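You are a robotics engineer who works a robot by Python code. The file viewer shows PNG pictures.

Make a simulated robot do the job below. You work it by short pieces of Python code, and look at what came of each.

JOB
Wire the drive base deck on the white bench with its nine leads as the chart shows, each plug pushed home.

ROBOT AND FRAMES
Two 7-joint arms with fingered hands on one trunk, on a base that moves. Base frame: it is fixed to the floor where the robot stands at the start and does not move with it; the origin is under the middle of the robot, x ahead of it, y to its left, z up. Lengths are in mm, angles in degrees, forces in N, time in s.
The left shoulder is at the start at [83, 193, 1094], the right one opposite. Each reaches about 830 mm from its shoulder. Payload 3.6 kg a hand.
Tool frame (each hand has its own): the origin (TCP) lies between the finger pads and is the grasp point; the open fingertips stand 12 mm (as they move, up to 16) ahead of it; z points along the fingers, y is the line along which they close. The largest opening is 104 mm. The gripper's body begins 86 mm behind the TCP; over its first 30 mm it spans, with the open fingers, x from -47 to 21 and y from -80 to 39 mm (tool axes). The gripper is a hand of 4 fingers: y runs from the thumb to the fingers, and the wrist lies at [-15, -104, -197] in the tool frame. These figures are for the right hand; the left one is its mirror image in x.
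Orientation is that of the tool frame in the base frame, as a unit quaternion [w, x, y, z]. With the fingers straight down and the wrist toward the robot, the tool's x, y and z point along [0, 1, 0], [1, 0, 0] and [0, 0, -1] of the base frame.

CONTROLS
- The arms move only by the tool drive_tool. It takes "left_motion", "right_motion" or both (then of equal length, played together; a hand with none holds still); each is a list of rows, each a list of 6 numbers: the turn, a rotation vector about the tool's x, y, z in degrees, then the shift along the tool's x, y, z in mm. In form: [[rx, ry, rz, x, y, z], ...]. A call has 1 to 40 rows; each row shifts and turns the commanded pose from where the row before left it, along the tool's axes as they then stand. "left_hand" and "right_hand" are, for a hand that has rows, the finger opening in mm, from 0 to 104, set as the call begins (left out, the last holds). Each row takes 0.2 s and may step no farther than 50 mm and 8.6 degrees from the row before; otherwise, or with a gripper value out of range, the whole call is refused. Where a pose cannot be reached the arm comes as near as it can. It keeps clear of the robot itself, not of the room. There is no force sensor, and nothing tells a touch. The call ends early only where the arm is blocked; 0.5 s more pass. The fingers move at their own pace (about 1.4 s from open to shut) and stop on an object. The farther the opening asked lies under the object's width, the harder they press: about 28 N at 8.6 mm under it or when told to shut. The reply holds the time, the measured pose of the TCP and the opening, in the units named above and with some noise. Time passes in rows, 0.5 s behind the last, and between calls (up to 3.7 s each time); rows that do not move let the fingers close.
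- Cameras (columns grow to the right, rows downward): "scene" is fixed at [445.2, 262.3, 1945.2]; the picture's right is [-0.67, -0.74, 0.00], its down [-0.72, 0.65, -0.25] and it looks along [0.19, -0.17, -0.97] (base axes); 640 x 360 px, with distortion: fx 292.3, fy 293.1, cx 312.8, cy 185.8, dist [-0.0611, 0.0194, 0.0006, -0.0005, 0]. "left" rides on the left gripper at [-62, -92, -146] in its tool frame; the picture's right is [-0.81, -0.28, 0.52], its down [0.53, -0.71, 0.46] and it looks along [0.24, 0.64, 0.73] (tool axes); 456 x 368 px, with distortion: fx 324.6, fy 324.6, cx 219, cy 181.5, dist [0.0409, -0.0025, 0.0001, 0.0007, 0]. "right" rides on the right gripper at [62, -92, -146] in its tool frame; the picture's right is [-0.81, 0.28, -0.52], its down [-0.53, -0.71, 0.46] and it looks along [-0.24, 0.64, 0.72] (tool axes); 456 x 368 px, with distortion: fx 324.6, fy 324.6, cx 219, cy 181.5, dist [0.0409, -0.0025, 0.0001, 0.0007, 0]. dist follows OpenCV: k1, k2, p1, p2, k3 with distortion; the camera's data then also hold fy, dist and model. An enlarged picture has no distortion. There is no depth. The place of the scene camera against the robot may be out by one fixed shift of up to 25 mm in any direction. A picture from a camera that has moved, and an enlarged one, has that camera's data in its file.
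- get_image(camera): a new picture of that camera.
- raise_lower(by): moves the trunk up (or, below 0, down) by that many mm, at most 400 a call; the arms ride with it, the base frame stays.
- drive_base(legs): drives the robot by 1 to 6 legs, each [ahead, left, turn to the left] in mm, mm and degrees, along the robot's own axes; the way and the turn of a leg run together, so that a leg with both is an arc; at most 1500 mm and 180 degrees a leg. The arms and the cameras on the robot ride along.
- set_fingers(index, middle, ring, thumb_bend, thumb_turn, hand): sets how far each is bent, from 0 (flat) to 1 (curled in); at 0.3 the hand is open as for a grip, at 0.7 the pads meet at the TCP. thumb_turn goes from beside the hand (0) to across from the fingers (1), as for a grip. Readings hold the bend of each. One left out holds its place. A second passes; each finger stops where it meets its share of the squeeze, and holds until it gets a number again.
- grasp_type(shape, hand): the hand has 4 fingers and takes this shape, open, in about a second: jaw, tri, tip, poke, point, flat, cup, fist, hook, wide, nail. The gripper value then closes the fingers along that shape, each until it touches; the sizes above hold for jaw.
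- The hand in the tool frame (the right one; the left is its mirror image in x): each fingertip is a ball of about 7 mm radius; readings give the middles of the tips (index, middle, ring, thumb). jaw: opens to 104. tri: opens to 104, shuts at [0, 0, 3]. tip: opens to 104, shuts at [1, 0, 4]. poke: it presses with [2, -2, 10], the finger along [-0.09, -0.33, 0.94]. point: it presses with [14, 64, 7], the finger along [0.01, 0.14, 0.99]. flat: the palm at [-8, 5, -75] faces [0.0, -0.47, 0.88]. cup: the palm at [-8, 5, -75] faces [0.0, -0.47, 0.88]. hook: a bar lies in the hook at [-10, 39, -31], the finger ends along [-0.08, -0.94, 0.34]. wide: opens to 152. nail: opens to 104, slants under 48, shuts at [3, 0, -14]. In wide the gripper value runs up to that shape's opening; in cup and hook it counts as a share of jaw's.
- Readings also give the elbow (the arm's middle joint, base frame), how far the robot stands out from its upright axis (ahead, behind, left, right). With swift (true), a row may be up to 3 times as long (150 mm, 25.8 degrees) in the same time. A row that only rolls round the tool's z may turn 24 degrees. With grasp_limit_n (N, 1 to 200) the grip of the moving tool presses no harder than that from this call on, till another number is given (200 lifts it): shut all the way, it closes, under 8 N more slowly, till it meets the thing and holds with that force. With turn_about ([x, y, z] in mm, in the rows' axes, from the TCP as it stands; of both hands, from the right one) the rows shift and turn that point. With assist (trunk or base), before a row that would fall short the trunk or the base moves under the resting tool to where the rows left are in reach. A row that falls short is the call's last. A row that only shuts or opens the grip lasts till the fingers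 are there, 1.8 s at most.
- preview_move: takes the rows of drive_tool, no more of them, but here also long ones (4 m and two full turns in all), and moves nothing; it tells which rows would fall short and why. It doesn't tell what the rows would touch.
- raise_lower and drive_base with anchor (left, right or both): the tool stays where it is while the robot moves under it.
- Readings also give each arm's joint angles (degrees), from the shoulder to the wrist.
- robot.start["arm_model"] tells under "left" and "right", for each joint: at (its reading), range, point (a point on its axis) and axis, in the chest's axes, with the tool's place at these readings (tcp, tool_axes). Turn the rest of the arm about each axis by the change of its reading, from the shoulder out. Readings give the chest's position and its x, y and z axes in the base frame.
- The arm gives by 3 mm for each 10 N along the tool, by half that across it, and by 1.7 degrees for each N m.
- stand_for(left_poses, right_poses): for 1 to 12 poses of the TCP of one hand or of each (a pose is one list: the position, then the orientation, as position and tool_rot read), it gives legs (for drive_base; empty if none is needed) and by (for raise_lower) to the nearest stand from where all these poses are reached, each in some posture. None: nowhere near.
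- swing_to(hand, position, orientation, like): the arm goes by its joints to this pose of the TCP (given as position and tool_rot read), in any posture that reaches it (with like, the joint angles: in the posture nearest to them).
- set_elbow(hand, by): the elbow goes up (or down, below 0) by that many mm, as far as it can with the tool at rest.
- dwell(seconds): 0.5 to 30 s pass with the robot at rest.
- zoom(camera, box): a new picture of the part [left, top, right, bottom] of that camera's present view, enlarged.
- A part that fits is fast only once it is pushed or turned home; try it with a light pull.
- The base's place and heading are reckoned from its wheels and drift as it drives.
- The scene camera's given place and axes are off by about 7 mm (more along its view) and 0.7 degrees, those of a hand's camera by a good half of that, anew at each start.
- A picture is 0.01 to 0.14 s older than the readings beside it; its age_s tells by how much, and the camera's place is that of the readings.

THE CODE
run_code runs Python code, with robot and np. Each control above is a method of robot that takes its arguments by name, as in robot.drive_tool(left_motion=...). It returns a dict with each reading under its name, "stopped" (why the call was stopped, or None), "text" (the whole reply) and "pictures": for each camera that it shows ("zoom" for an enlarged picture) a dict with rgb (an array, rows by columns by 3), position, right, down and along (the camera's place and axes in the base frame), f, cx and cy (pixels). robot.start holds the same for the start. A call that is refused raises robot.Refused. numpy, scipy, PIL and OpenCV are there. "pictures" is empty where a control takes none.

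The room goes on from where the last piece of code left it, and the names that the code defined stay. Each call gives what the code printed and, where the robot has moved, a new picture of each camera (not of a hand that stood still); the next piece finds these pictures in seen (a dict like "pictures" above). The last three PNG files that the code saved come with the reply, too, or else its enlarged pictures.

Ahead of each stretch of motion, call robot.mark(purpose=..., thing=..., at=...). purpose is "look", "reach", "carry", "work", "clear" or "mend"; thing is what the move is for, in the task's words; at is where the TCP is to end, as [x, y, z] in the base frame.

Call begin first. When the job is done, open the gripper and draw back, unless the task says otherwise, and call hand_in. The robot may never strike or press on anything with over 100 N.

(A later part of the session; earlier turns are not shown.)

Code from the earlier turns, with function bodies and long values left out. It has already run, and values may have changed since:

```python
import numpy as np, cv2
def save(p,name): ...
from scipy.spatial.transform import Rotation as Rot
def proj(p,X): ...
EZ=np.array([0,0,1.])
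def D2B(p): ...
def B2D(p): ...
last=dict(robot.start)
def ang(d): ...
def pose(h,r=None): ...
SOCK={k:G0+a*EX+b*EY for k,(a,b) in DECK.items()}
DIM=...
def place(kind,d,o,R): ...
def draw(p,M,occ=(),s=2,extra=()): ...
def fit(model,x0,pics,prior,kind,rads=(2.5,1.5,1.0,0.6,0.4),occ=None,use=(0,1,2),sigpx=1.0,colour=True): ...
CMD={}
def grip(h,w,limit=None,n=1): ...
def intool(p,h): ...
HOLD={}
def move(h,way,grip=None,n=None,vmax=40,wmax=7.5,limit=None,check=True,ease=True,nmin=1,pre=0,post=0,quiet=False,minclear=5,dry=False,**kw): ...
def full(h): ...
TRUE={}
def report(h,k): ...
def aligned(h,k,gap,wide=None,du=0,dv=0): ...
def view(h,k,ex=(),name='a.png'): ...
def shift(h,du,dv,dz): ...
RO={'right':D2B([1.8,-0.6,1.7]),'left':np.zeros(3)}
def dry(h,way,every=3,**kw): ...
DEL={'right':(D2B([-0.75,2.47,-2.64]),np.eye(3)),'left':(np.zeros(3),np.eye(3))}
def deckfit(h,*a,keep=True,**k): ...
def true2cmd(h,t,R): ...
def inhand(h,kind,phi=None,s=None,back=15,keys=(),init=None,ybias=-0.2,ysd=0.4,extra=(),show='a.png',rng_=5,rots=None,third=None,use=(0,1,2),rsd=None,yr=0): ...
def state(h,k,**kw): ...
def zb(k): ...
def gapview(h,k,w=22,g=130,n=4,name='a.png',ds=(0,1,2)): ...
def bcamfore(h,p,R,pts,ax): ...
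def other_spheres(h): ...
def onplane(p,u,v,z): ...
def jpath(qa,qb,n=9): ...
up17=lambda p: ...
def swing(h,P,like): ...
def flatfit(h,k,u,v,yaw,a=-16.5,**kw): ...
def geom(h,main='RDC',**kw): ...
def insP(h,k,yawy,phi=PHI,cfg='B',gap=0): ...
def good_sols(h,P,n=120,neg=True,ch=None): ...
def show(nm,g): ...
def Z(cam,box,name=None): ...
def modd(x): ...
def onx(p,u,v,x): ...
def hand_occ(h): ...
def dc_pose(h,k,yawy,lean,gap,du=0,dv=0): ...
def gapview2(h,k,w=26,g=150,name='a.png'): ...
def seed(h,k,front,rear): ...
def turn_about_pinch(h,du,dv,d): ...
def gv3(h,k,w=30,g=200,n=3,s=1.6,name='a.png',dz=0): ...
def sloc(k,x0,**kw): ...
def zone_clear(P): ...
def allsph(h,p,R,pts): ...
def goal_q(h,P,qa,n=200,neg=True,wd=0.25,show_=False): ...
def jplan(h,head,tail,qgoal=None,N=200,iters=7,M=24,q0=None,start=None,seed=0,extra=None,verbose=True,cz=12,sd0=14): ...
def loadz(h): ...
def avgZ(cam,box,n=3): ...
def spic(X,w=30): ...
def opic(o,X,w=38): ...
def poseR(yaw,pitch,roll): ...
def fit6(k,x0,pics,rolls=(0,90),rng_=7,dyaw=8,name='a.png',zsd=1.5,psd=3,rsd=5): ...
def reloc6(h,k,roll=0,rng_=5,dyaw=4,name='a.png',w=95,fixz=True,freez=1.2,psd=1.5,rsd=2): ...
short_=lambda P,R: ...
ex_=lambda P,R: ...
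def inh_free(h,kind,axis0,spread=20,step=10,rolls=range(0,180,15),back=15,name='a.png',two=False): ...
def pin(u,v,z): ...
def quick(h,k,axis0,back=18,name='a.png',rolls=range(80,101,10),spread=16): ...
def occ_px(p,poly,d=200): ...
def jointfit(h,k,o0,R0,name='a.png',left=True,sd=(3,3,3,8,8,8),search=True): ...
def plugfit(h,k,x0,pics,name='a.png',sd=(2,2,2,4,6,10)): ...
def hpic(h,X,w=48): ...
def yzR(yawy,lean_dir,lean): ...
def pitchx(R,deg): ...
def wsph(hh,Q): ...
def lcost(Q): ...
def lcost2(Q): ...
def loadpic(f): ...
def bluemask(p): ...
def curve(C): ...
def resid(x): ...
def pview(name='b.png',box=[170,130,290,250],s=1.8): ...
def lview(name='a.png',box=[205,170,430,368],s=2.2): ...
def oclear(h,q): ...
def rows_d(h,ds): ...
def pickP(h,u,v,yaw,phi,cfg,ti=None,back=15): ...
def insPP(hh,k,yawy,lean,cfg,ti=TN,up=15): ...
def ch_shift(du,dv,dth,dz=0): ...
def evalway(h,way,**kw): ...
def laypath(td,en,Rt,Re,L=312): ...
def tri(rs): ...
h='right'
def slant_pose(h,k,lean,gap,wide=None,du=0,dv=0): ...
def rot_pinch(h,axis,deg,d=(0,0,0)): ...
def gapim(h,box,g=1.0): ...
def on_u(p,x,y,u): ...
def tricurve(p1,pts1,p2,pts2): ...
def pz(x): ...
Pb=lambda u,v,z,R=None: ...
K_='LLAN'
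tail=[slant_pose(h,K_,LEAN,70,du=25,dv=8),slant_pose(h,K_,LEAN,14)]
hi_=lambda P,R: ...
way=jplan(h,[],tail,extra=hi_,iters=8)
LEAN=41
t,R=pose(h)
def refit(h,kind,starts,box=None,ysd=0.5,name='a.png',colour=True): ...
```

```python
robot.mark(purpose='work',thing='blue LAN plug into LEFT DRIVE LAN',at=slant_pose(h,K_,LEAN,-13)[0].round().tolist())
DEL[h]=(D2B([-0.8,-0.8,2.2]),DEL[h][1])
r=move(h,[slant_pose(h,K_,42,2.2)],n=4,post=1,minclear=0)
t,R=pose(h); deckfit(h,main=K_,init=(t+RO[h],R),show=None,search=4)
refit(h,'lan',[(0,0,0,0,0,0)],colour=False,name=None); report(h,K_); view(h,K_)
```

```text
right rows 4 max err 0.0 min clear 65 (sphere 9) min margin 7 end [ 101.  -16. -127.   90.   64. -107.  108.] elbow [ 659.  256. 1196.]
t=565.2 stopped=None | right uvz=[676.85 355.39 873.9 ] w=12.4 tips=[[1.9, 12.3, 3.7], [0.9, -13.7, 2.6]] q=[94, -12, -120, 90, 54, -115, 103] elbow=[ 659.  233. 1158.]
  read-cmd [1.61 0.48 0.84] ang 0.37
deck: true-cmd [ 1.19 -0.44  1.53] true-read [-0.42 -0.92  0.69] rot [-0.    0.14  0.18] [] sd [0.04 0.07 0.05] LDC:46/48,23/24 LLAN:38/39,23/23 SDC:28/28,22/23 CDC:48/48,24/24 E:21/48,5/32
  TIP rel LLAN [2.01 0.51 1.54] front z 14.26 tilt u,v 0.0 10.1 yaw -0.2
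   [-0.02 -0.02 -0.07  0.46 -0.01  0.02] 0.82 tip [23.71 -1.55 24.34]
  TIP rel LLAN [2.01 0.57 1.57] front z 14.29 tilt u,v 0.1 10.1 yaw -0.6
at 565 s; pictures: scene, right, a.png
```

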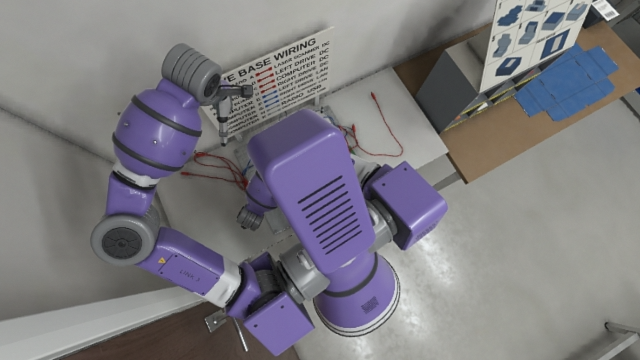

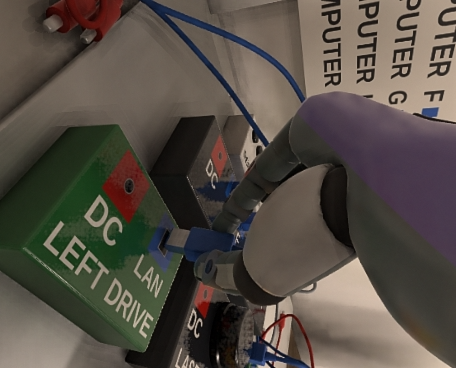

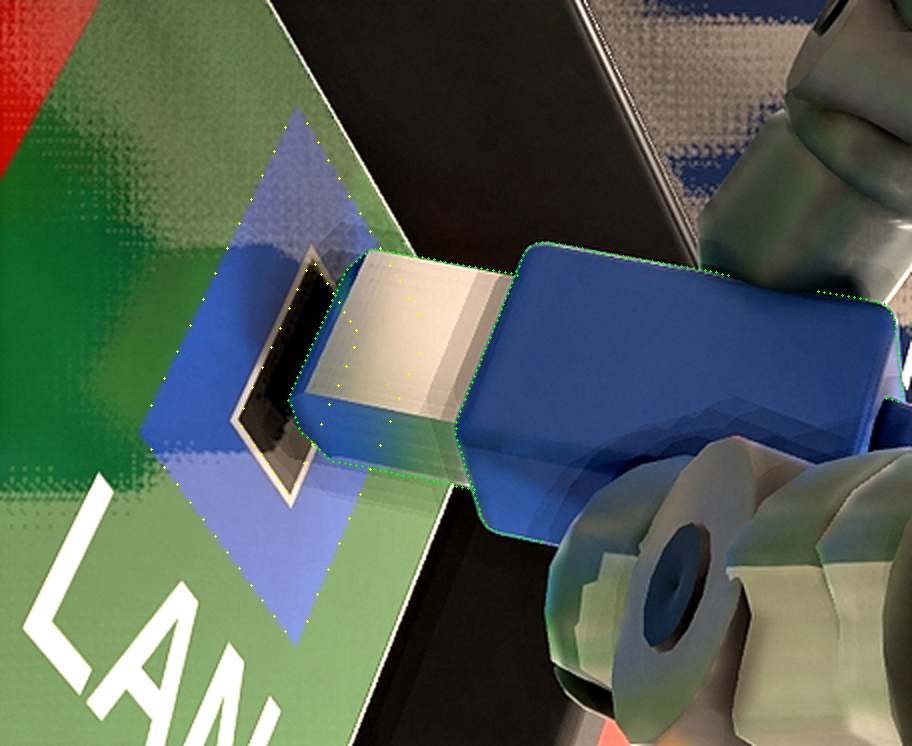

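```python
r=move(h,[shift(h,-1.8,-0.4,-0.3),shift(h,-1.8,-0.2,-4.2)],n=3,post=1,minclear=0)
t,R=pose(h); deckfit(h,main=K_,init=(t+RO[h],R),show=None,search=4,keep=False); view(h,K_)
```

```text
right rows 3 max err 0.0 min clear 60 (sphere 9) min margin 6 end [ 101.  -17. -127.   90.   64. -107.  108.] elbow [ 659.  256. 1191.]
t=566.1 stopped=None | right uvz=[673.24 354.16 871.2 ] w=12.4 tips=[[1.9, 12.3, 3.7], [0.9, -13.7, 2.6]] q=[94, -12, -120, 90, 54, -115, 103] elbow=[ 660.  233. 1158.]
  read-cmd [-0.19 -0.55  2.34] ang 0.37
deck: true-cmd [ 0.75 -0.82  2.24] true-read [ 0.94 -0.27 -0.1 ] rot [-0.04  0.19  0.2 ] [] sd [0.04 0.07 0.05] LDC:47/48,23/24 LLAN:39/39,12/18 SDC:24/24,12/12 CDC:48/48,24/24 E:19/48,3/32
  TIP rel LLAN [-0.26 -0.05 -1.93] front z 10.80 tilt u,v 0.0 10.1 yaw -0.6
at 566 s; pictures: scene, right, a.png
```

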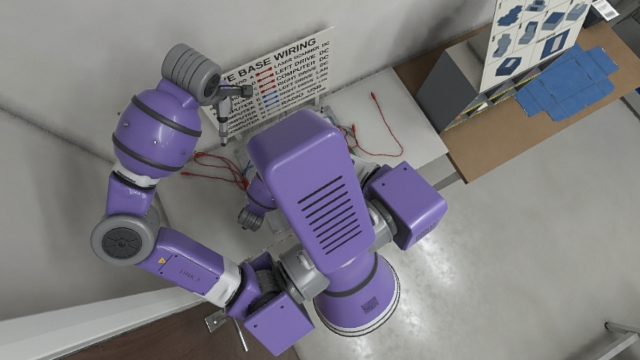

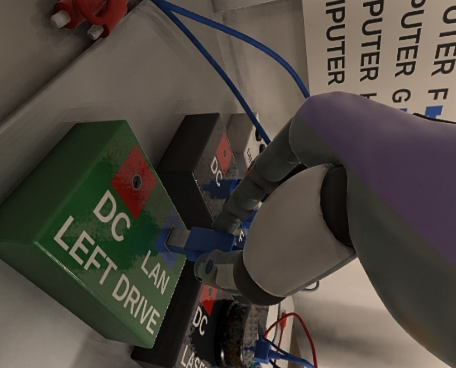

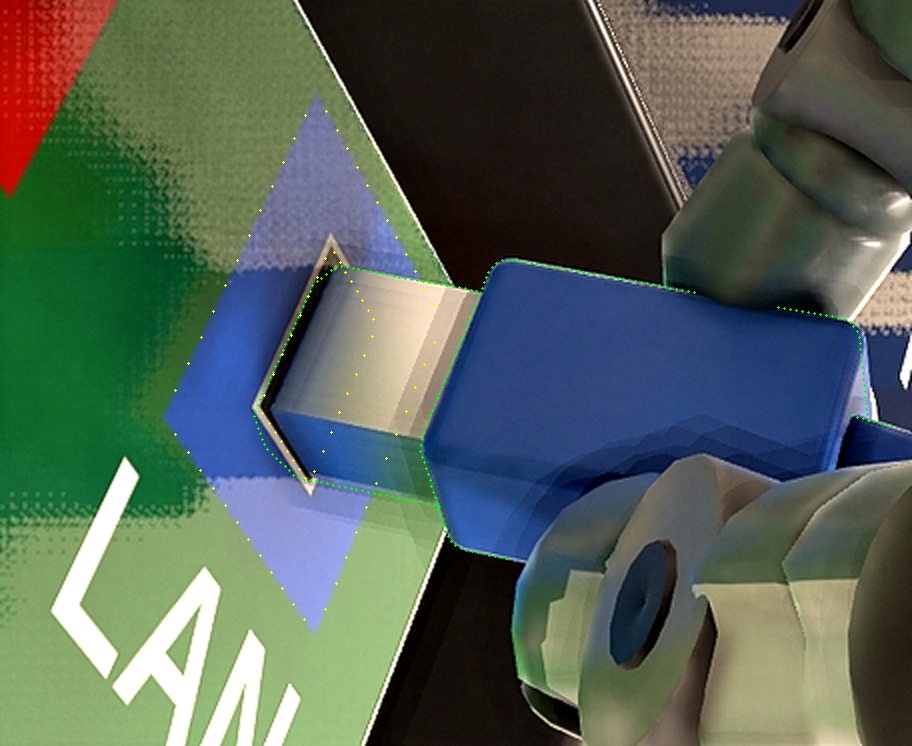

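```python
r=move(h,[shift(h,0,2.8,-1.4),shift(h,0,5.0,-4.6)],n=4,post=1,minclear=0)
x=state(h,K_,depths=(2,10),c0=(0,2,0),tr=6,yr=0,two=False)
```

```text
right rows 4 max err 0.0 min clear 56 (sphere 9) min margin 6 end [  99.  -17. -127.   88.   62. -108.  107.] elbow [ 656.  258. 1184.]
t=567.6 stopped=None | right uvz=[672.83 359.01 866.4 ] w=12.4 tips=[[1.9, 12.3, 3.7], [1.3, -12.8, 3.4]] q=[93, -13, -120, 89, 53, -115, 102] elbow=[ 655.  237. 1154.]
  read-cmd [-0.61 -0.7   2.14] ang 0.33
deck: true-cmd [ 0.31 -1.12  3.08] true-read [ 0.92 -0.42  0.93] rot [0.03 0.1  0.18] [] sd [0.04 0.08 0.05] LDC:48/48,20/24 LLAN:38/38,5/5 SDC:24/24,12/13 CDC:48/48,24/24 E:8/48,0/32
  TIP rel LLAN [-0.72  4.64 -5.69] front z 7.03 tilt u,v 0.0 10.0 yaw -0.6
in LLAN: off -0.4 0.2 depth 4.60 (of 12.9) tilt -0.1 0.4 yaw -0.7 inl 0.79 tips in plug axes [-15.97  13.34  -2.19 -16.46 -11.76  -1.75]
at 568 s; pictures: scene, right, a.png
```

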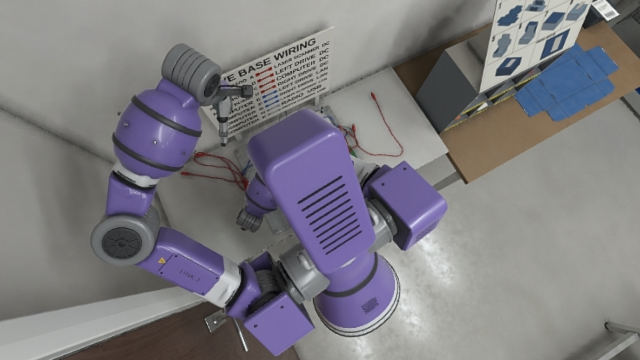

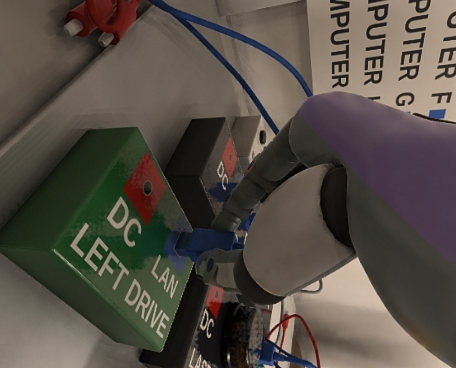

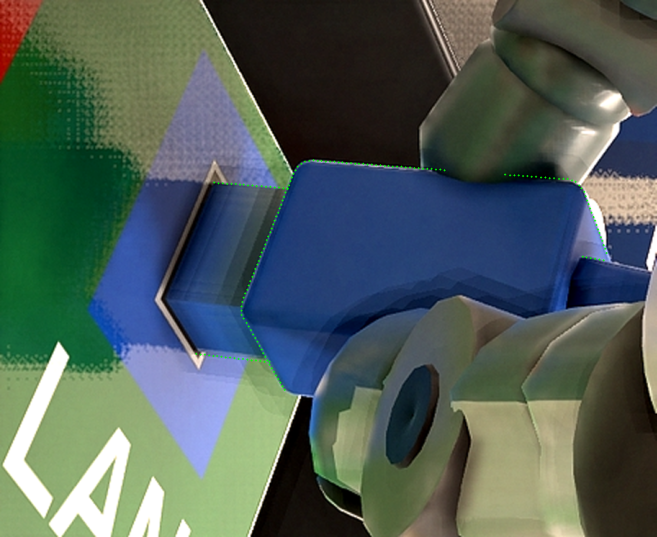

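```python
r=move(h,[shift(h,-0.2,0,-2.5)],n=1,minclear=0)
r=move(h,[shift(h,-2.2,-0.6,-12.5)],n=4,pre=1,post=1,limit=200,minclear=0); print(last['right_fingertips'])
x=state(h,K_,depths=(6,13.5),c0=(0,0,0),tr=6,yr=0,two=False)
```

```text
right rows 1 max err 0.0 min clear 53 (sphere 9) min margin 6 end [  99.  -17. -127.   88.   62. -108.  107.] elbow [ 655.  258. 1182.]
t=568.2 stopped=None | right uvz=[673.12 358.67 863.3 ] w=12.3 tips=[[1.9, 12.3, 3.7], [1.3, -12.8, 3.4]] q=[93, -13, -120, 88, 53, -115, 102] elbow=[ 657.  238. 1154.]
  read-cmd [-0.11 -1.04  1.54] ang 0.36
right rows 4 max err 0.0 min clear 41 (sphere 9) min margin 6 end [  96.  -17. -127.   86.   60. -108.  106.] elbow [ 652.  257. 1169.]
t=569.8 stopped=None | right uvz=[671.32 360.48 856.5 ] w=11.0 tips=[[-0.2, 13.5, 4.3], [-2.7, -10.8, 1.8]] q=[90, -13, -119, 86, 50, -116, 101] elbow=[ 649.  236. 1139.]
  read-cmd [0.28 1.37 7.24] ang 0.63
[[-0.2, 13.5, 4.3], [-8.5, -1.9, -58.9], [-24.5, -3.2, -65.4], [-2.7, -10.8, 1.8]]
deck: true-cmd [1.69 1.67 7.3 ] true-read [1.41 0.29 0.06] rot [-0.02  0.23  0.12] [] sd [0.05 0.09 0.06] LDC:48/48,21/24 LLAN:32/33 SDC:25/25,11/13 CDC:48/48,24/24 E:0/48,0/32
  TIP rel LLAN [ -1.15   2.41 -15.38] front z -2.45 tilt u,v 0.4 0.3 yaw -0.7
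in LLAN: off -0.0 0.4 depth 12.79 (of 12.9) tilt -1.1 -0.6 yaw 1.8 inl 0.83 tips in plug axes [-14.73  12.99  -1.38 -17.48 -11.41  -2.05]
at 570 s; pictures: scene, right, a.png
```

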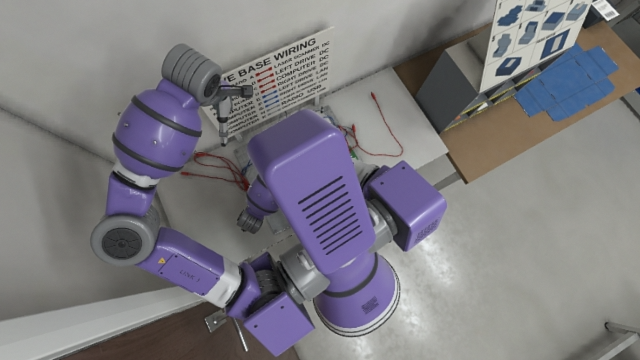

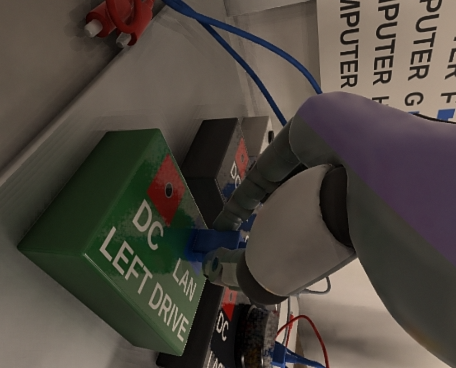

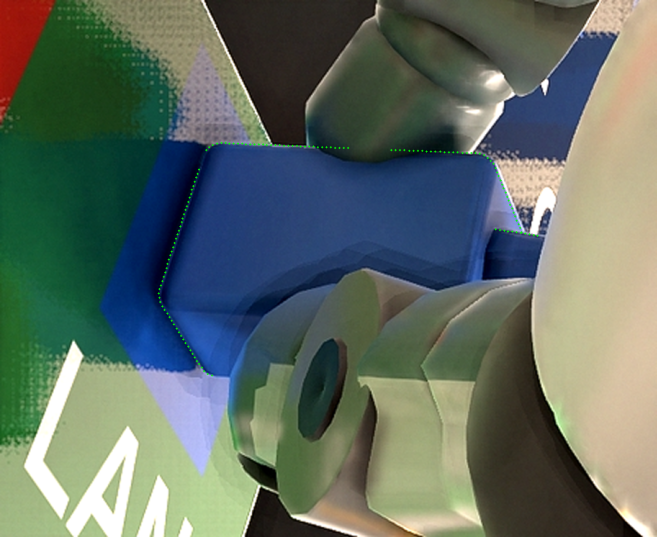

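```python
robot.mark(purpose='work',thing='blue LAN plug in LEFT DRIVE LAN (light pull)',at=shift(h,2,1,9.5)[0].round().tolist())
r=move(h,[shift(h,2.0,1.0,9.8)],n=3,post=1,minclear=0); print(last['right_fingertips'])
x=state(h,K_,depths=(9,13.5),c0=(0,0,0),tr=3,yr=0,two=False)
```

```text
right rows 3 max err 0.0 min clear 44 (sphere 9) min margin 6 end [  98.  -17. -127.   87.   61. -108.  106.] elbow [ 654.  258. 1179.]
t=571.1 stopped=None | right uvz=[671.81 359.36 861.  ] w=11.0 tips=[[2.9, 13.4, 3.8], [1.3, -12.9, 3.1]] q=[91, -12, -120, 88, 51, -115, 102] elbow=[ 653.  237. 1147.]
  read-cmd [-1.23 -0.74  1.94] ang 0.29
[[2.9, 13.4, 3.8], [-8.5, -1.9, -58.9], [-24.5, -3.2, -65.4], [1.3, -12.9, 3.1]]
deck: true-cmd [ 0.87 -1.04  1.9 ] true-read [ 2.1  -0.3  -0.05] rot [-0.06  0.28  0.07] [] sd [0.04 0.09 0.06] LDC:48/48,21/24 LLAN:32/34,5/19 SDC:24/24,8/10 CDC:48/48,24/24 E:3/48,1/32
  TIP rel LLAN [ 0.69 -1.42 -8.4 ] front z 4.52 tilt u,v -1.5 -0.5 yaw 1.9
in LLAN: off 0.1 0.3 depth 12.33 (of 12.9) tilt -1.8 -0.6 yaw 1.0 inl 0.73 tips in plug axes [-17.06  13.66  -2.49 -17.69 -12.69  -2.34]
at 571 s; pictures: scene, right, a.png
```

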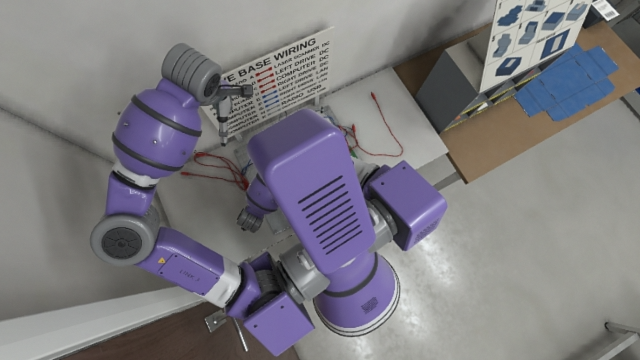

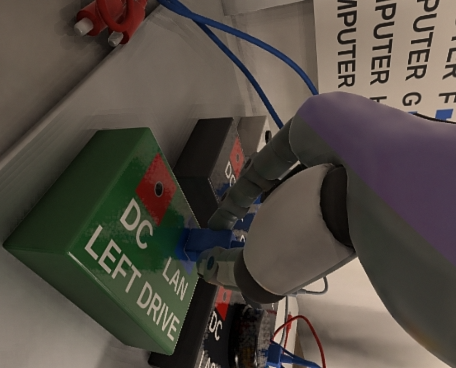

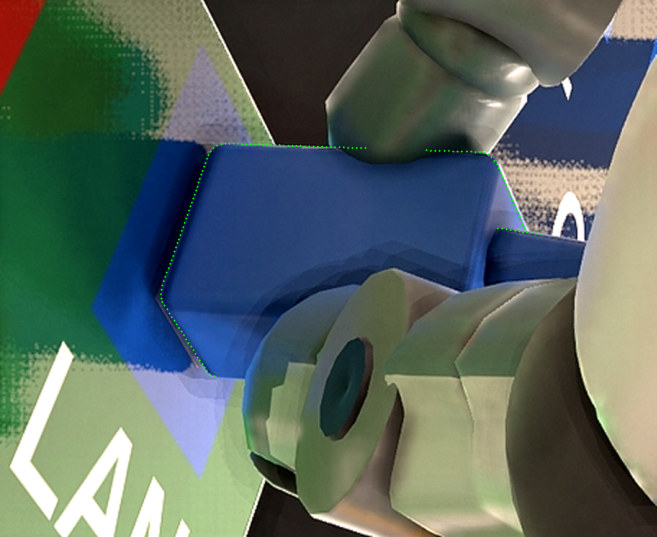

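```python
r=move(h,[shift(h,-0.6,0,2.6)],n=2,post=1,minclear=0); print(last['right_fingertips'])
x=state(h,K_,depths=(9,13.5),c0=(0,0,0),tr=3,yr=0,two=False)
```

```text
right rows 2 max err 0.0 min clear 52 (sphere 9) min margin 6 end [  99.  -17. -127.   88.   62. -108.  107.] elbow [ 655.  259. 1182.]
t=572.3 stopped=None | right uvz=[672.36 360.43 861.5 ] w=10.2 tips=[[0.9, 12.5, 4.2], [1.3, -12.9, 3.1]] q=[91, -12, -119, 88, 52, -115, 102] elbow=[ 653.  237. 1147.]
  read-cmd [-0.08  0.33 -0.16] ang 0.29
[[0.9, 12.5, 4.2], [-8.5, -1.9, -58.9], [-24.5, -3.2, -65.4], [1.3, -12.9, 3.1]]
deck: true-cmd [ 1.2  -0.17  1.39] true-read [ 1.28 -0.5   1.55] rot [-0.03  0.29  0.11] [] sd [0.04 0.08 0.05] LDC:48/48,23/24 LLAN:34/34,10/10 SDC:24/24,10/11 CDC:48/48,24/24 E:0/48,1/32
  TIP rel LLAN [ -0.54   1.08 -10.23] front z 2.68 tilt u,v -1.8 -0.6 yaw 1.1
in LLAN: off -0.2 0.4 depth 9.89 (of 12.9) tilt -0.4 -0.8 yaw 0.7 inl 0.77 tips in plug axes [-17.39  13.2   -1.57 -17.66 -12.19  -3.01]
at 572 s; pictures: scene, a.png
```

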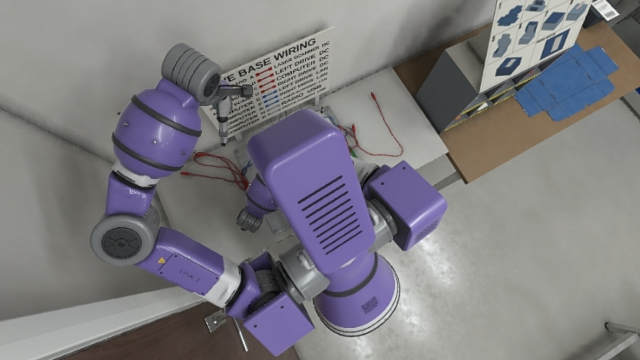

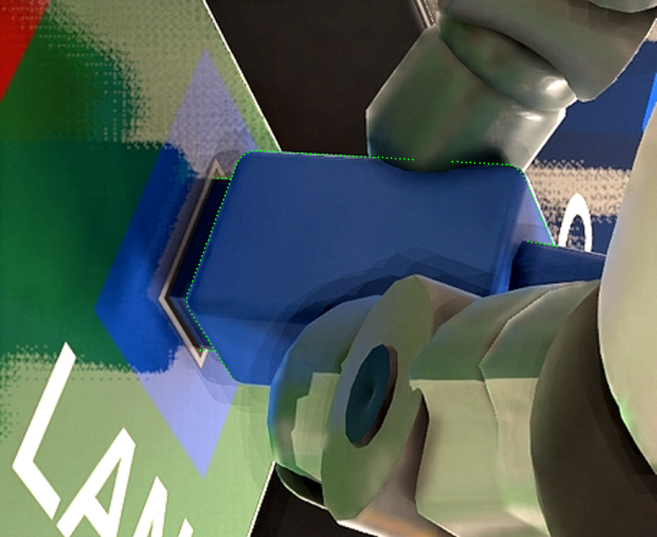

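```python
import io,contextlib
def probe(h,k,depths,name=None,two=False,tr=3):
    with contextlib.redirect_stdout(io.StringIO()):
        x=state(h,k,depths=depths,c0=(0,0,0),tr=tr,yr=0,two=two,name=name)
    t,R=TRUE[h]; H=HOLD[h]; tp=(np.array(last[h+'_fingertips'])[[0,3]]-H['o'])@H['R']
    print('   cmd z %.1f true-cmd'%CMD[h][0][2],B2D(t-CMD[h][0]),'depth %.2f tilt %.1f %.1f yaw %.1f'%tuple(x[2:6]),'tips a',tp[:,0].round(1)); return x
def qmove(*a,**k):
    with contextlib.redirect_stdout(io.StringIO()): r=move(*a,**k)
    if r is None or r['stopped']: print('MOVE PROBLEM',r and r['stopped'])
    return r
robot.mark(purpose='mend',thing='blue LAN plug in LEFT DRIVE LAN (lift clear and press home again)',at=shift(h,0,0,5)[0].round().tolist())
for i in range(2):
    qmove(h,[shift(h,0,0,2.2)],n=1,post=1,minclear=0); x=probe(h,K_,(3,12),name='a.png')
```

```text
cmd z 863.9 true-cmd [ 1.77 -0.2   2.88] depth 4.88 tilt -2.1 0.8 yaw 0.7 tips a [-16.4 -18.3]
   cmd z 866.1 true-cmd [1.18 0.03 2.62] depth 2.69 tilt -0.8 -0.8 yaw 1.8 tips a [-15.9 -18.3]
at 574 s; pictures: scene, right, a.png
```

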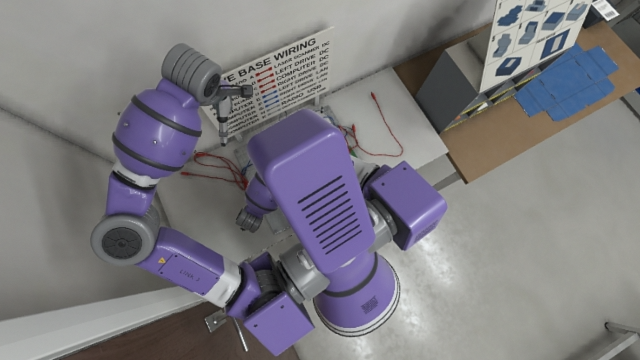

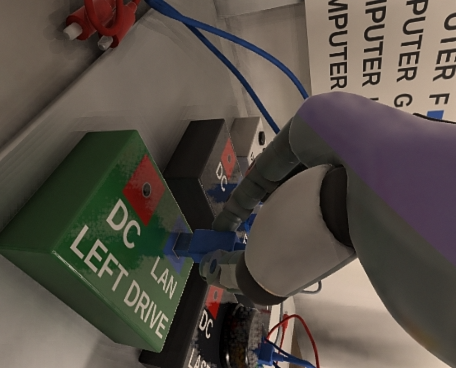

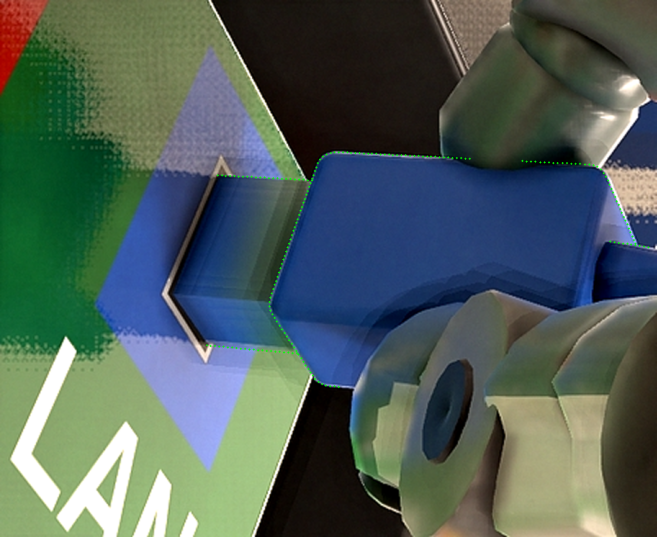

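```python
qmove(h,[shift(h,-0.3,0,6)],n=2,post=1,minclear=0)
t,R=pose(h); deckfit(h,main=K_,init=(t+RO[h],R),show=None,search=4)
refit(h,'lan',[(0,0,0,0,0,0)],colour=False,name=None); e=report(h,K_); view(h,K_)
```

```text
deck: true-cmd [ 0.85 -0.41  2.05] true-read [ 0.43 -0.38  0.81] rot [0.03 0.23 0.11] [] sd [0.04 0.08 0.05] LDC:46/48,23/24 LLAN:38/39,23/24 SDC:24/24,13/13 CDC:48/48,24/24 E:19/48,3/32
  TIP rel LLAN [-0.86 -0.3   2.75] front z 15.67 tilt u,v -0.8 -0.8 yaw 1.8
   [-0.17 -0.22 -0.   -1.96 -1.37  1.24] 0.38 tip [17.42 -0.44 27.49]
  TIP rel LLAN [-0.39 -1.02  2.94] front z 15.85 tilt u,v 0.5 -2.1 yaw 3.7
at 575 s; pictures: scene, right, a.png
```

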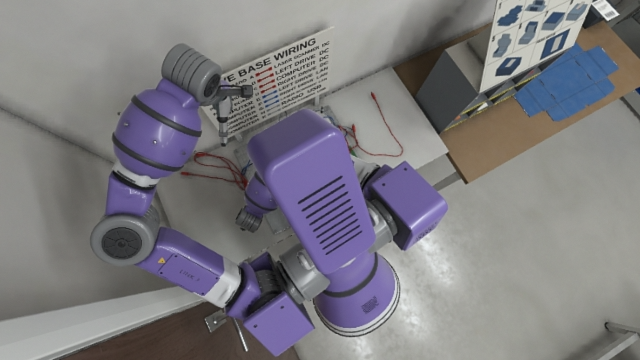

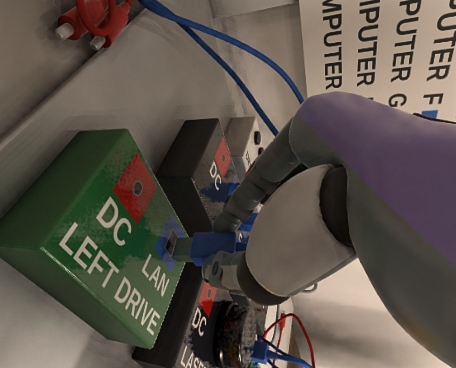

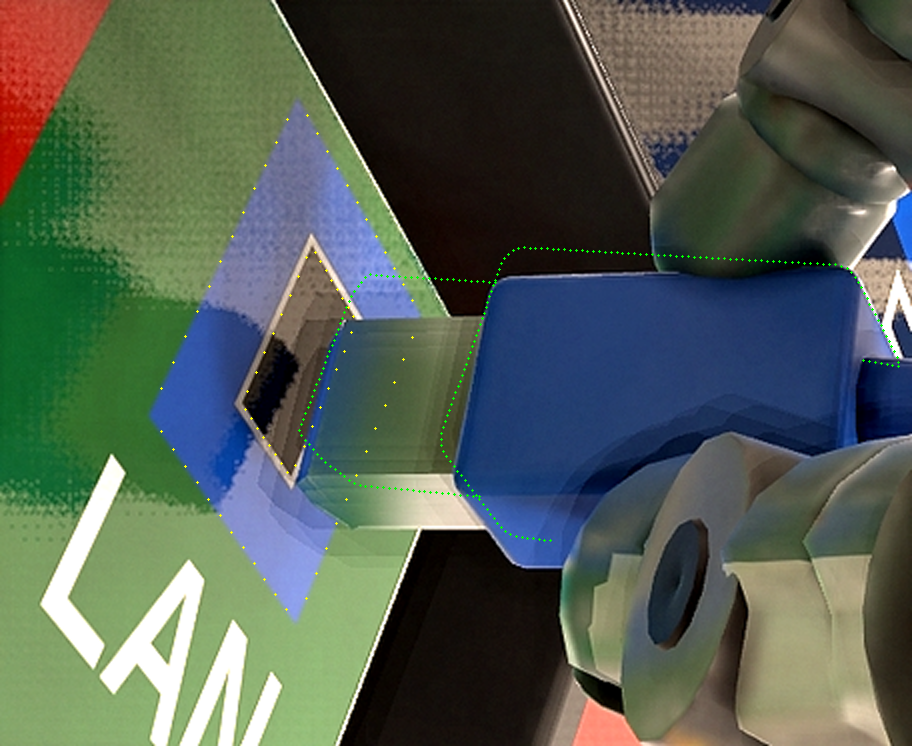

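```python
r=grip(h,6,limit=12); print(last['right_fingertips'])
t,R=pose(h); deckfit(h,main=K_,init=(t+RO[h],R),show=None,search=4)
x=inhand(h,'lan',phi=42,s=1,back=17,show=None,rots=[(a,b,c) for a in (-12,-6,0,6,12) for b in (-6,0,6) for c in (-8,-4,0,4)])
refit(h,'lan',[(0,0,0,0,0,0),(0,0,0,4,2,0),(0,0,0,-4,-2,0),(0,0,0,0,3,-2)],colour=False); e=report(h,K_)
```

```text
t=575.6 stopped=None | right uvz=[672.63 360.19 873.5 ] w=10.5 tips=[[0.5, 12.6, 4.1], [-2.2, -14.1, 3.0]] q=[94, -13, -120, 90, 54, -115, 103] elbow=[ 656.  238. 1162.]
[[0.5, 12.6, 4.1], [-8.1, -2.2, -58.7], [-24.5, -3.2, -65.4], [-2.2, -14.1, 3.0]]
deck: true-cmd [ 0.94 -0.38  2.26] true-read [ 0.45 -0.47  0.81] rot [-0.02  0.33  0.17] [] sd [0.04 0.07 0.05] LDC:48/48,23/24 LLAN:39/39,20/25 SDC:24/24,13/13 CDC:48/48,24/24 E:19/48,5/32
  TIP rel LLAN [-0.3  -1.    3.14] front z 16.05 tilt u,v 0.5 -2.2 yaw 3.7
inhand x [ 0.09 -0.17  1.7  -6.7  -0.09 -4.27] inl 0.82 tip [17.88 -3.15 26.96] centre-mid [-0.16  1.7 ] back 17.1
   [-0.03 -0.02 -0.03 -0.    0.01  0.01] 0.81 tip [17.89 -3.17 26.92]
   [-0.04 -0.05 -0.05  0.33 -0.02  0.05] 0.8 tip [17.88 -3.17 26.91]
   [-0.04 -0.04 -0.06 -0.26 -0.    0.01] 0.8 tip [17.89 -3.18 26.89]
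   [-0.01 -0.01 -0.01 -0.03 -0.    0.02] 0.8 tip [17.88 -3.15 26.94]
  TIP rel LLAN [-3.02 -0.26  3.24] front z 16.13 tilt u,v -4.0 0.1 yaw 6.5
at 576 s; pictures: scene, a.png
```

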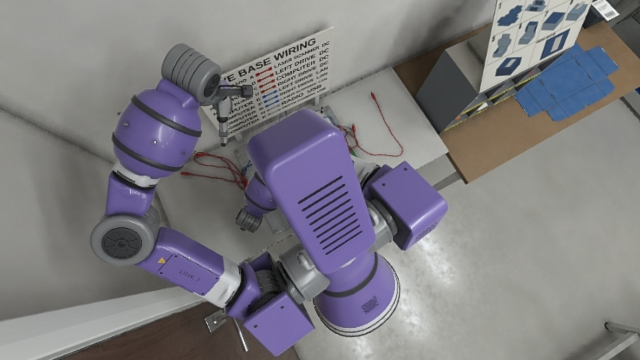

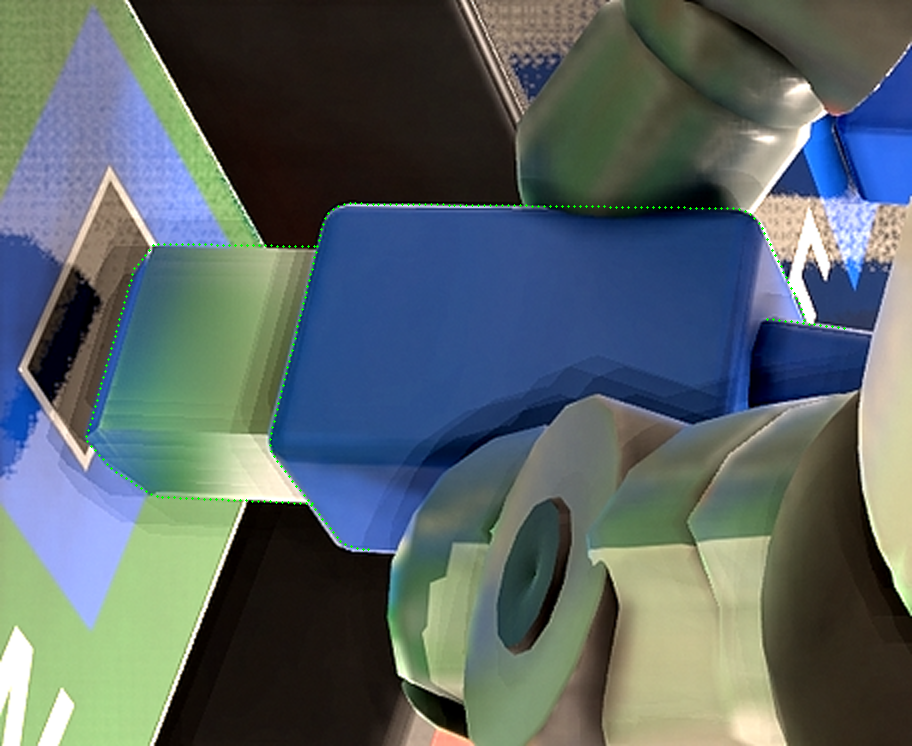

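```python
WD=ang(2.5)
P1=aligned(h,K_,1.5,wide=WD); P2=aligned(h,K_,-6,wide=WD)
r=move(h,[P1],n=3,post=1,minclear=0)
t,R=pose(h); deckfit(h,main=K_,init=(t+RO[h],R),show=None,search=4)
refit(h,'lan',[(0,0,0,0,0,0)],colour=False,name=None); e=report(h,K_); view(h,K_)
```

```text
right rows 3 max err 0.0 min clear 63 (sphere 9) min margin 4 end [  99.  -19. -128.   86.   65. -110.  111.] elbow [ 651.  269. 1187.]
t=576.9 stopped=None | right uvz=[673.01 360.29 872.3 ] w=8.5 tips=[[1.0, 13.2, 5.2], [-1.1, -12.6, 3.0]] q=[95, -16, -123, 86, 58, -115, 108] elbow=[ 654.  255. 1166.]
  read-cmd [-0.22 -0.08  1.86] ang 0.25
deck: true-cmd [ 1.13 -0.25  2.76] true-read [ 1.34 -0.17  0.9 ] rot [0.03 0.17 0.04] [] sd [0.03 0.07 0.04] LDC:48/48,23/24 LLAN:39/40,21/23 SDC:25/25,15/15 CDC:48/48,24/24 E:27/48,5/32
  TIP rel LLAN [ 0.21 -0.01  2.03] front z 14.95 tilt u,v 0.0 -0.2 yaw 2.8
   [ 0.5   0.64  0.46  4.   -0.03  0.24] 0.82 tip [17.98 -2.39 27.59]
  TIP rel LLAN [ 1.   -0.45  1.53] front z 14.45 tilt u,v 0.3 -0.3 yaw -1.2
at 577 s; pictures: scene, right, a.png
```

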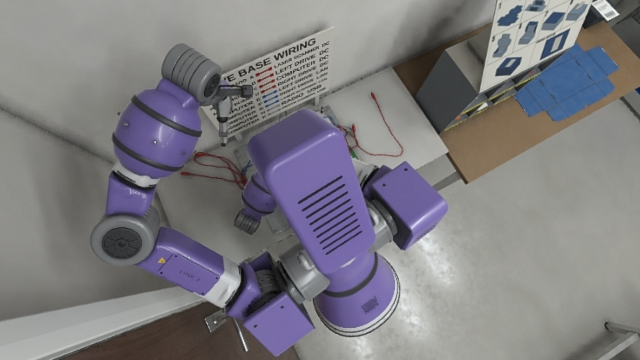

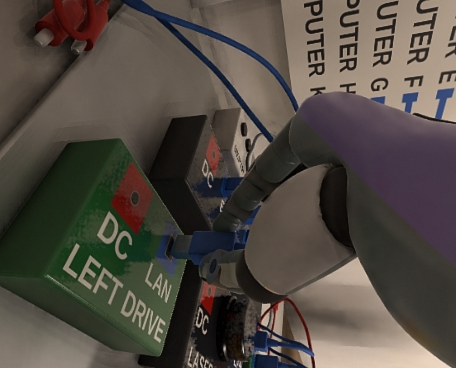

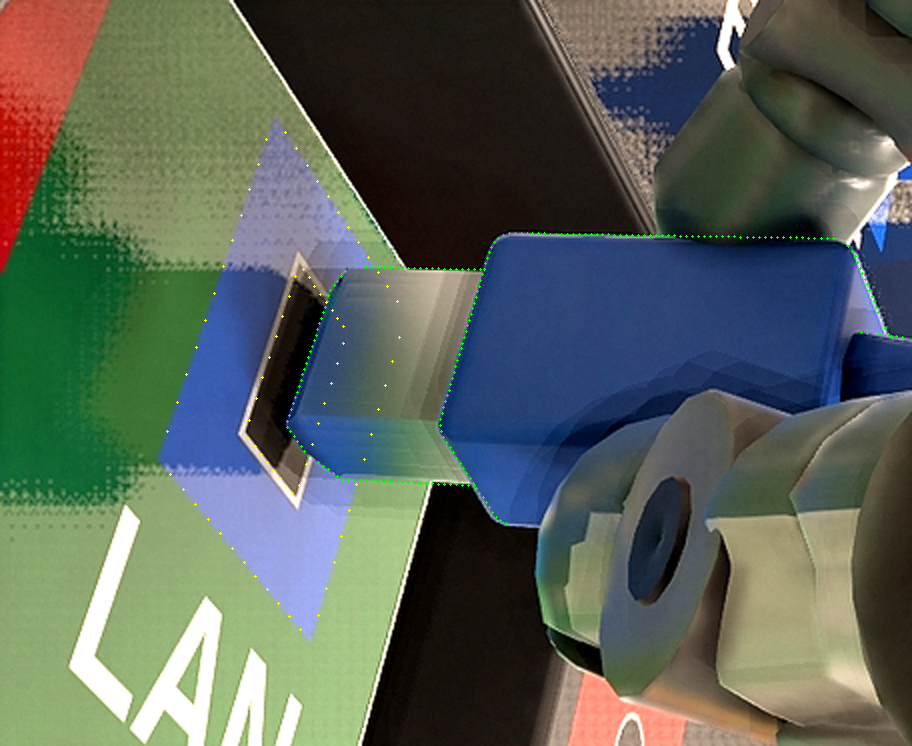

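```python
robot.mark(purpose='work',thing='blue LAN plug into LEFT DRIVE LAN (press home)',at=shift(h,-3,0,-22)[0].round().tolist())
qmove(h,[shift(h,-0.8,0.3,-1.5),shift(h,-0.8,0.3,-8)],n=3,post=1,minclear=0); x=probe(h,K_,(2,9))
qmove(h,[shift(h,-1,-0.4,-6)],n=2,pre=1,post=1,limit=200,minclear=0); x=probe(h,K_,(5,13.5))
qmove(h,[shift(h,-1.2,-1.0,-6)],n=2,post=1,minclear=0); x=probe(h,K_,(8,13.5),name='a.png')
```

```text
cmd z 862.4 true-cmd [1.74 0.23 3.42] depth 4.74 tilt -1.0 -1.7 yaw -0.6 tips a [-16.9 -16.2]
   cmd z 856.4 true-cmd [ 1.73 -0.33  5.94] depth 8.60 tilt -3.8 -1.2 yaw 0.3 tips a [-16.6 -17.5]
   cmd z 850.4 true-cmd [2.5  7.04 4.84] depth 9.39 tilt 0.3 0.5 yaw 0.2 tips a [ -9.5 -10.3]
at 581 s; pictures: scene, right, a.png
```

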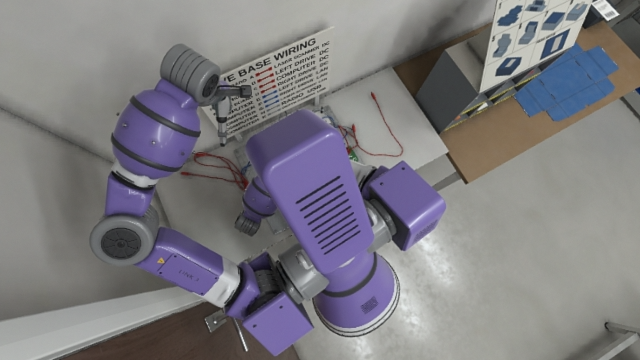

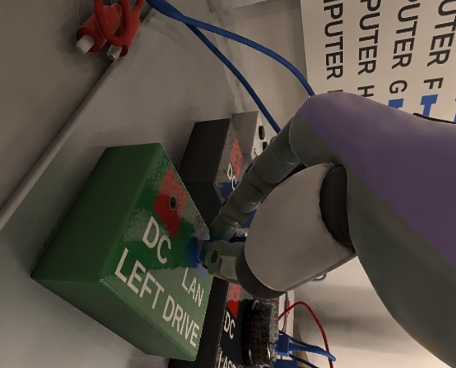

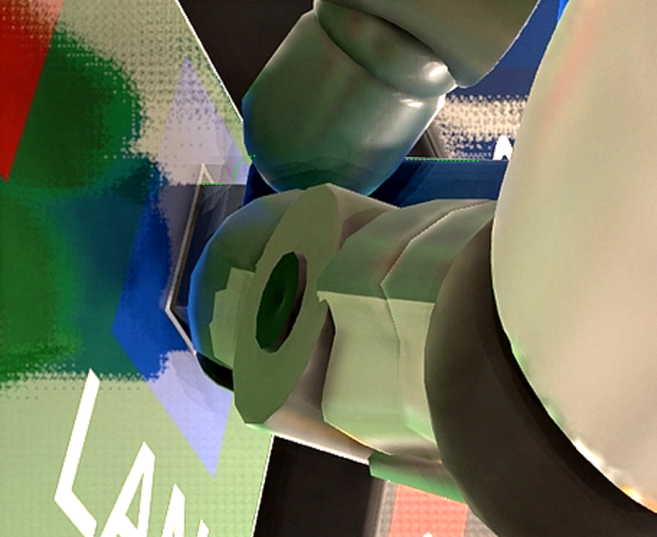

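```python
robot.mark(purpose='mend',thing='blue LAN plug in LEFT DRIVE LAN (grip anew)',at=(SOCK[K_]+EZ*22).round().tolist())
r=move(h,[shift(h,1,8,5)],n=2,post=1,minclear=0)
r=move(h,[shift(h,0,1,3)],n=2,post=2,grip=25,minclear=0); print(last['right_fingertips'])
x=probe(h,K_,(6,13),name='a.png'); print((np.array(last[h+'_fingertips'])[[0,3]]-HOLD[h]['o'])@HOLD[h]['R'])
```

```text
right rows 2 max err 0.0 min clear 45 (sphere 9) min margin 2 end [  96.  -19. -127.   83.   62. -111.  110.] elbow [ 645.  271. 1167.]
t=582.0 stopped=None | right uvz=[671.85 368.87 857.7 ] w=7.0 tips=[[1.5, 8.1, 3.2], [0.5, -7.2, 2.0]] q=[92, -17, -123, 82, 56, -115, 107] elbow=[ 644.  260. 1150.]
  read-cmd [0.62 1.6  2.26] ang 0.15
right rows 2 max err 0.0 min clear 49 (sphere 9) min margin 1 end [  93.  -18. -124.   83.   58. -114.  108.] elbow [ 645.  263. 1156.]
t=582.9 stopped=None | right uvz=[671.44 368.87 859.8 ] w=23.9 tips=[[-0.4, 20.3, 5.7], [0.1, -20.3, 2.5]] q=[92, -17, -123, 83, 56, -116, 107] elbow=[ 646.  262. 1150.]
  read-cmd [0.21 0.6  1.36] ang 0.28
[[-0.4, 20.3, 5.7], [-9.1, -4.4, -48.0], [-24.2, -6.7, -55.2], [0.1, -20.3, 2.5]]
   cmd z 858.4 true-cmd [ 1.11 -0.1   2.56] depth 8.12 tilt 2.6 3.0 yaw -3.4 tips a [-13.4 -13.9]
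[[-13.37  20.01  -9.58]
 [-13.92 -20.61 -12.51]]
at 583 s; pictures: scene, right, a.png
```

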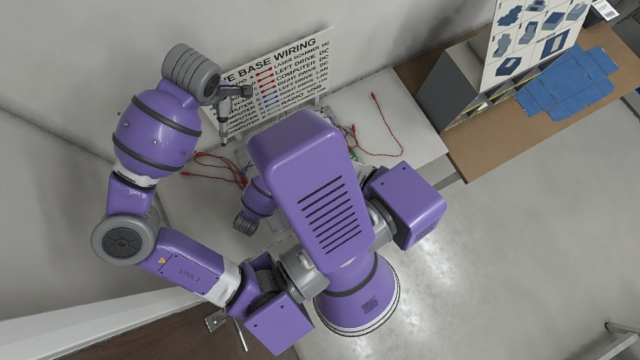

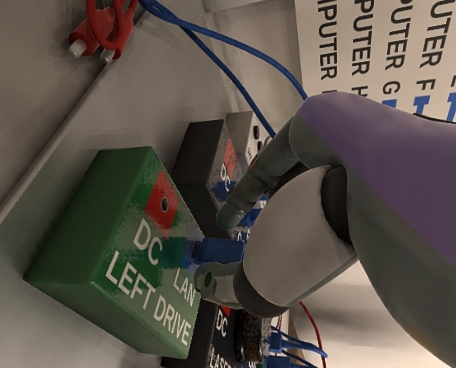

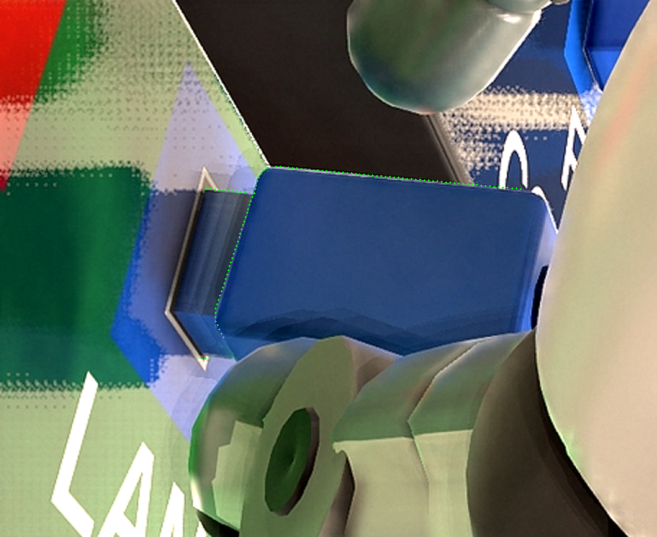

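```python
DEL[h]=(D2B([1.1,-0.2,2.6]),DEL[h][1])
t_,R_=insP(h,K_,1.0,42,gap=7.6); P=true2cmd(h,t_+D2B([0,-0.8,0]),R_)
r=move(h,[P],n=3,post=1,minclear=0); x=probe(h,K_,(6,11)); print((np.array(last[h+'_fingertips'])[[0,3]]-HOLD[h]['o'])@HOLD[h]['R'])
r=grip(h,6,limit=200); x=probe(h,K_,(6,11),name='a.png'); print((np.array(last[h+'_fingertips'])[[0,3]]-HOLD[h]['o'])@HOLD[h]['R'])
```

```text
right rows 3 max err 0.0 min clear 52 (sphere 9) min margin 4 end [  99.  -17. -127.   90.   62. -107.  107.] elbow [ 657.  256. 1184.]
t=583.8 stopped=None | right uvz=[672.04 357.26 863.  ] w=23.8 tips=[[-0.4, 20.3, 5.7], [0.1, -20.3, 2.5]] q=[92, -12, -120, 90, 52, -115, 102] elbow=[ 658.  234. 1150.]
  read-cmd [ 0.13 -0.1   0.33] ang 0.18
   cmd z 862.7 true-cmd [0.7  0.03 1.58] depth 7.52 tilt 4.1 1.1 yaw 0.6 tips a [-14.3 -19.3]
[[-14.33  21.77   2.  ]
 [-19.26 -18.59  -0.39]]
t=585.1 stopped=None | right uvz=[673.64 357.05 864.4 ] w=10.1 tips=[[6.1, 11.1, 5.3], [1.3, -12.4, 3.2]] q=[92, -12, -120, 89, 52, -115, 102] elbow=[ 658.  235. 1150.]
   cmd z 862.7 true-cmd [ 2.26 -0.78  3.02] depth 7.83 tilt -1.5 -0.6 yaw 1.7 tips a [-13.9 -17.9]
[[-13.9   11.69  -1.51]
 [-17.9  -11.98   0.24]]
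at 585 s; pictures: scene, right, a.png
```

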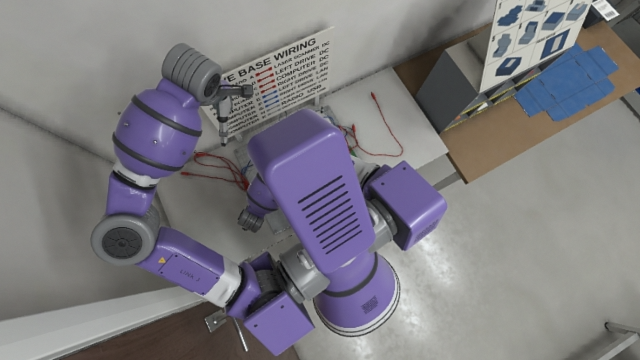

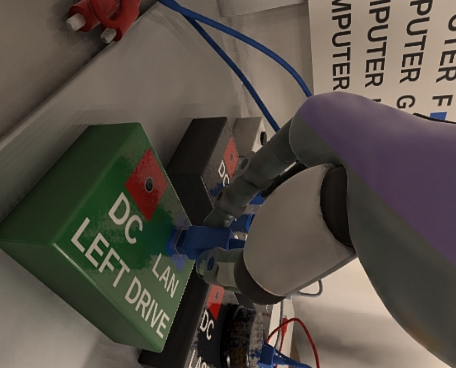

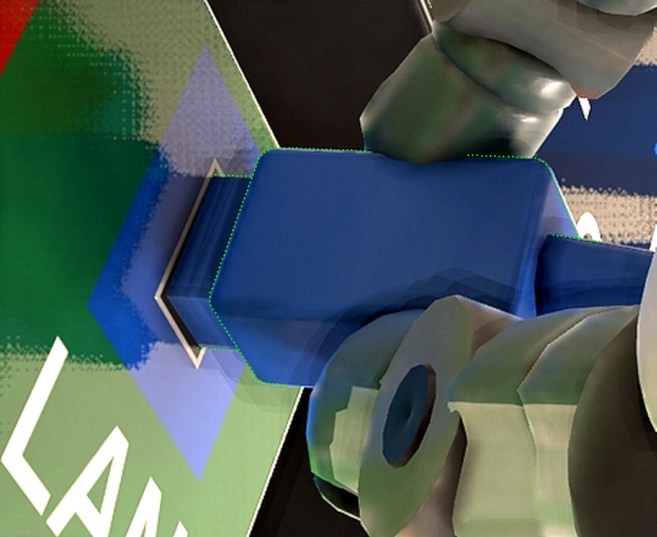

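```python
robot.mark(purpose='work',thing='blue LAN plug into LEFT DRIVE LAN (press home)',at=shift(h,-3,-1,-12.5)[0].round().tolist())
qmove(h,[shift(h,-3.0,-1.0,-12.5)],n=4,post=1,minclear=0); x=probe(h,K_,(8,13.5),name='a.png'); print((np.array(last[h+'_fingertips'])[[0,3]]-HOLD[h]['o'])@HOLD[h]['R'])
box=[178,208,222,266]; save(cv2.resize(gapim(h,box),None,fx=2.0,fy=2.0,interpolation=cv2.INTER_CUBIC),'b.png')
```

```text
cmd z 850.2 true-cmd [3.21 2.48 6.14] depth 12.59 tilt 0.8 1.0 yaw 0.8 tips a [-12.7 -17.5]
[[-12.71  12.17  -0.61]
 [-17.48 -12.11   0.55]]
at 587 s; pictures: scene, right, a.png, b.png
```

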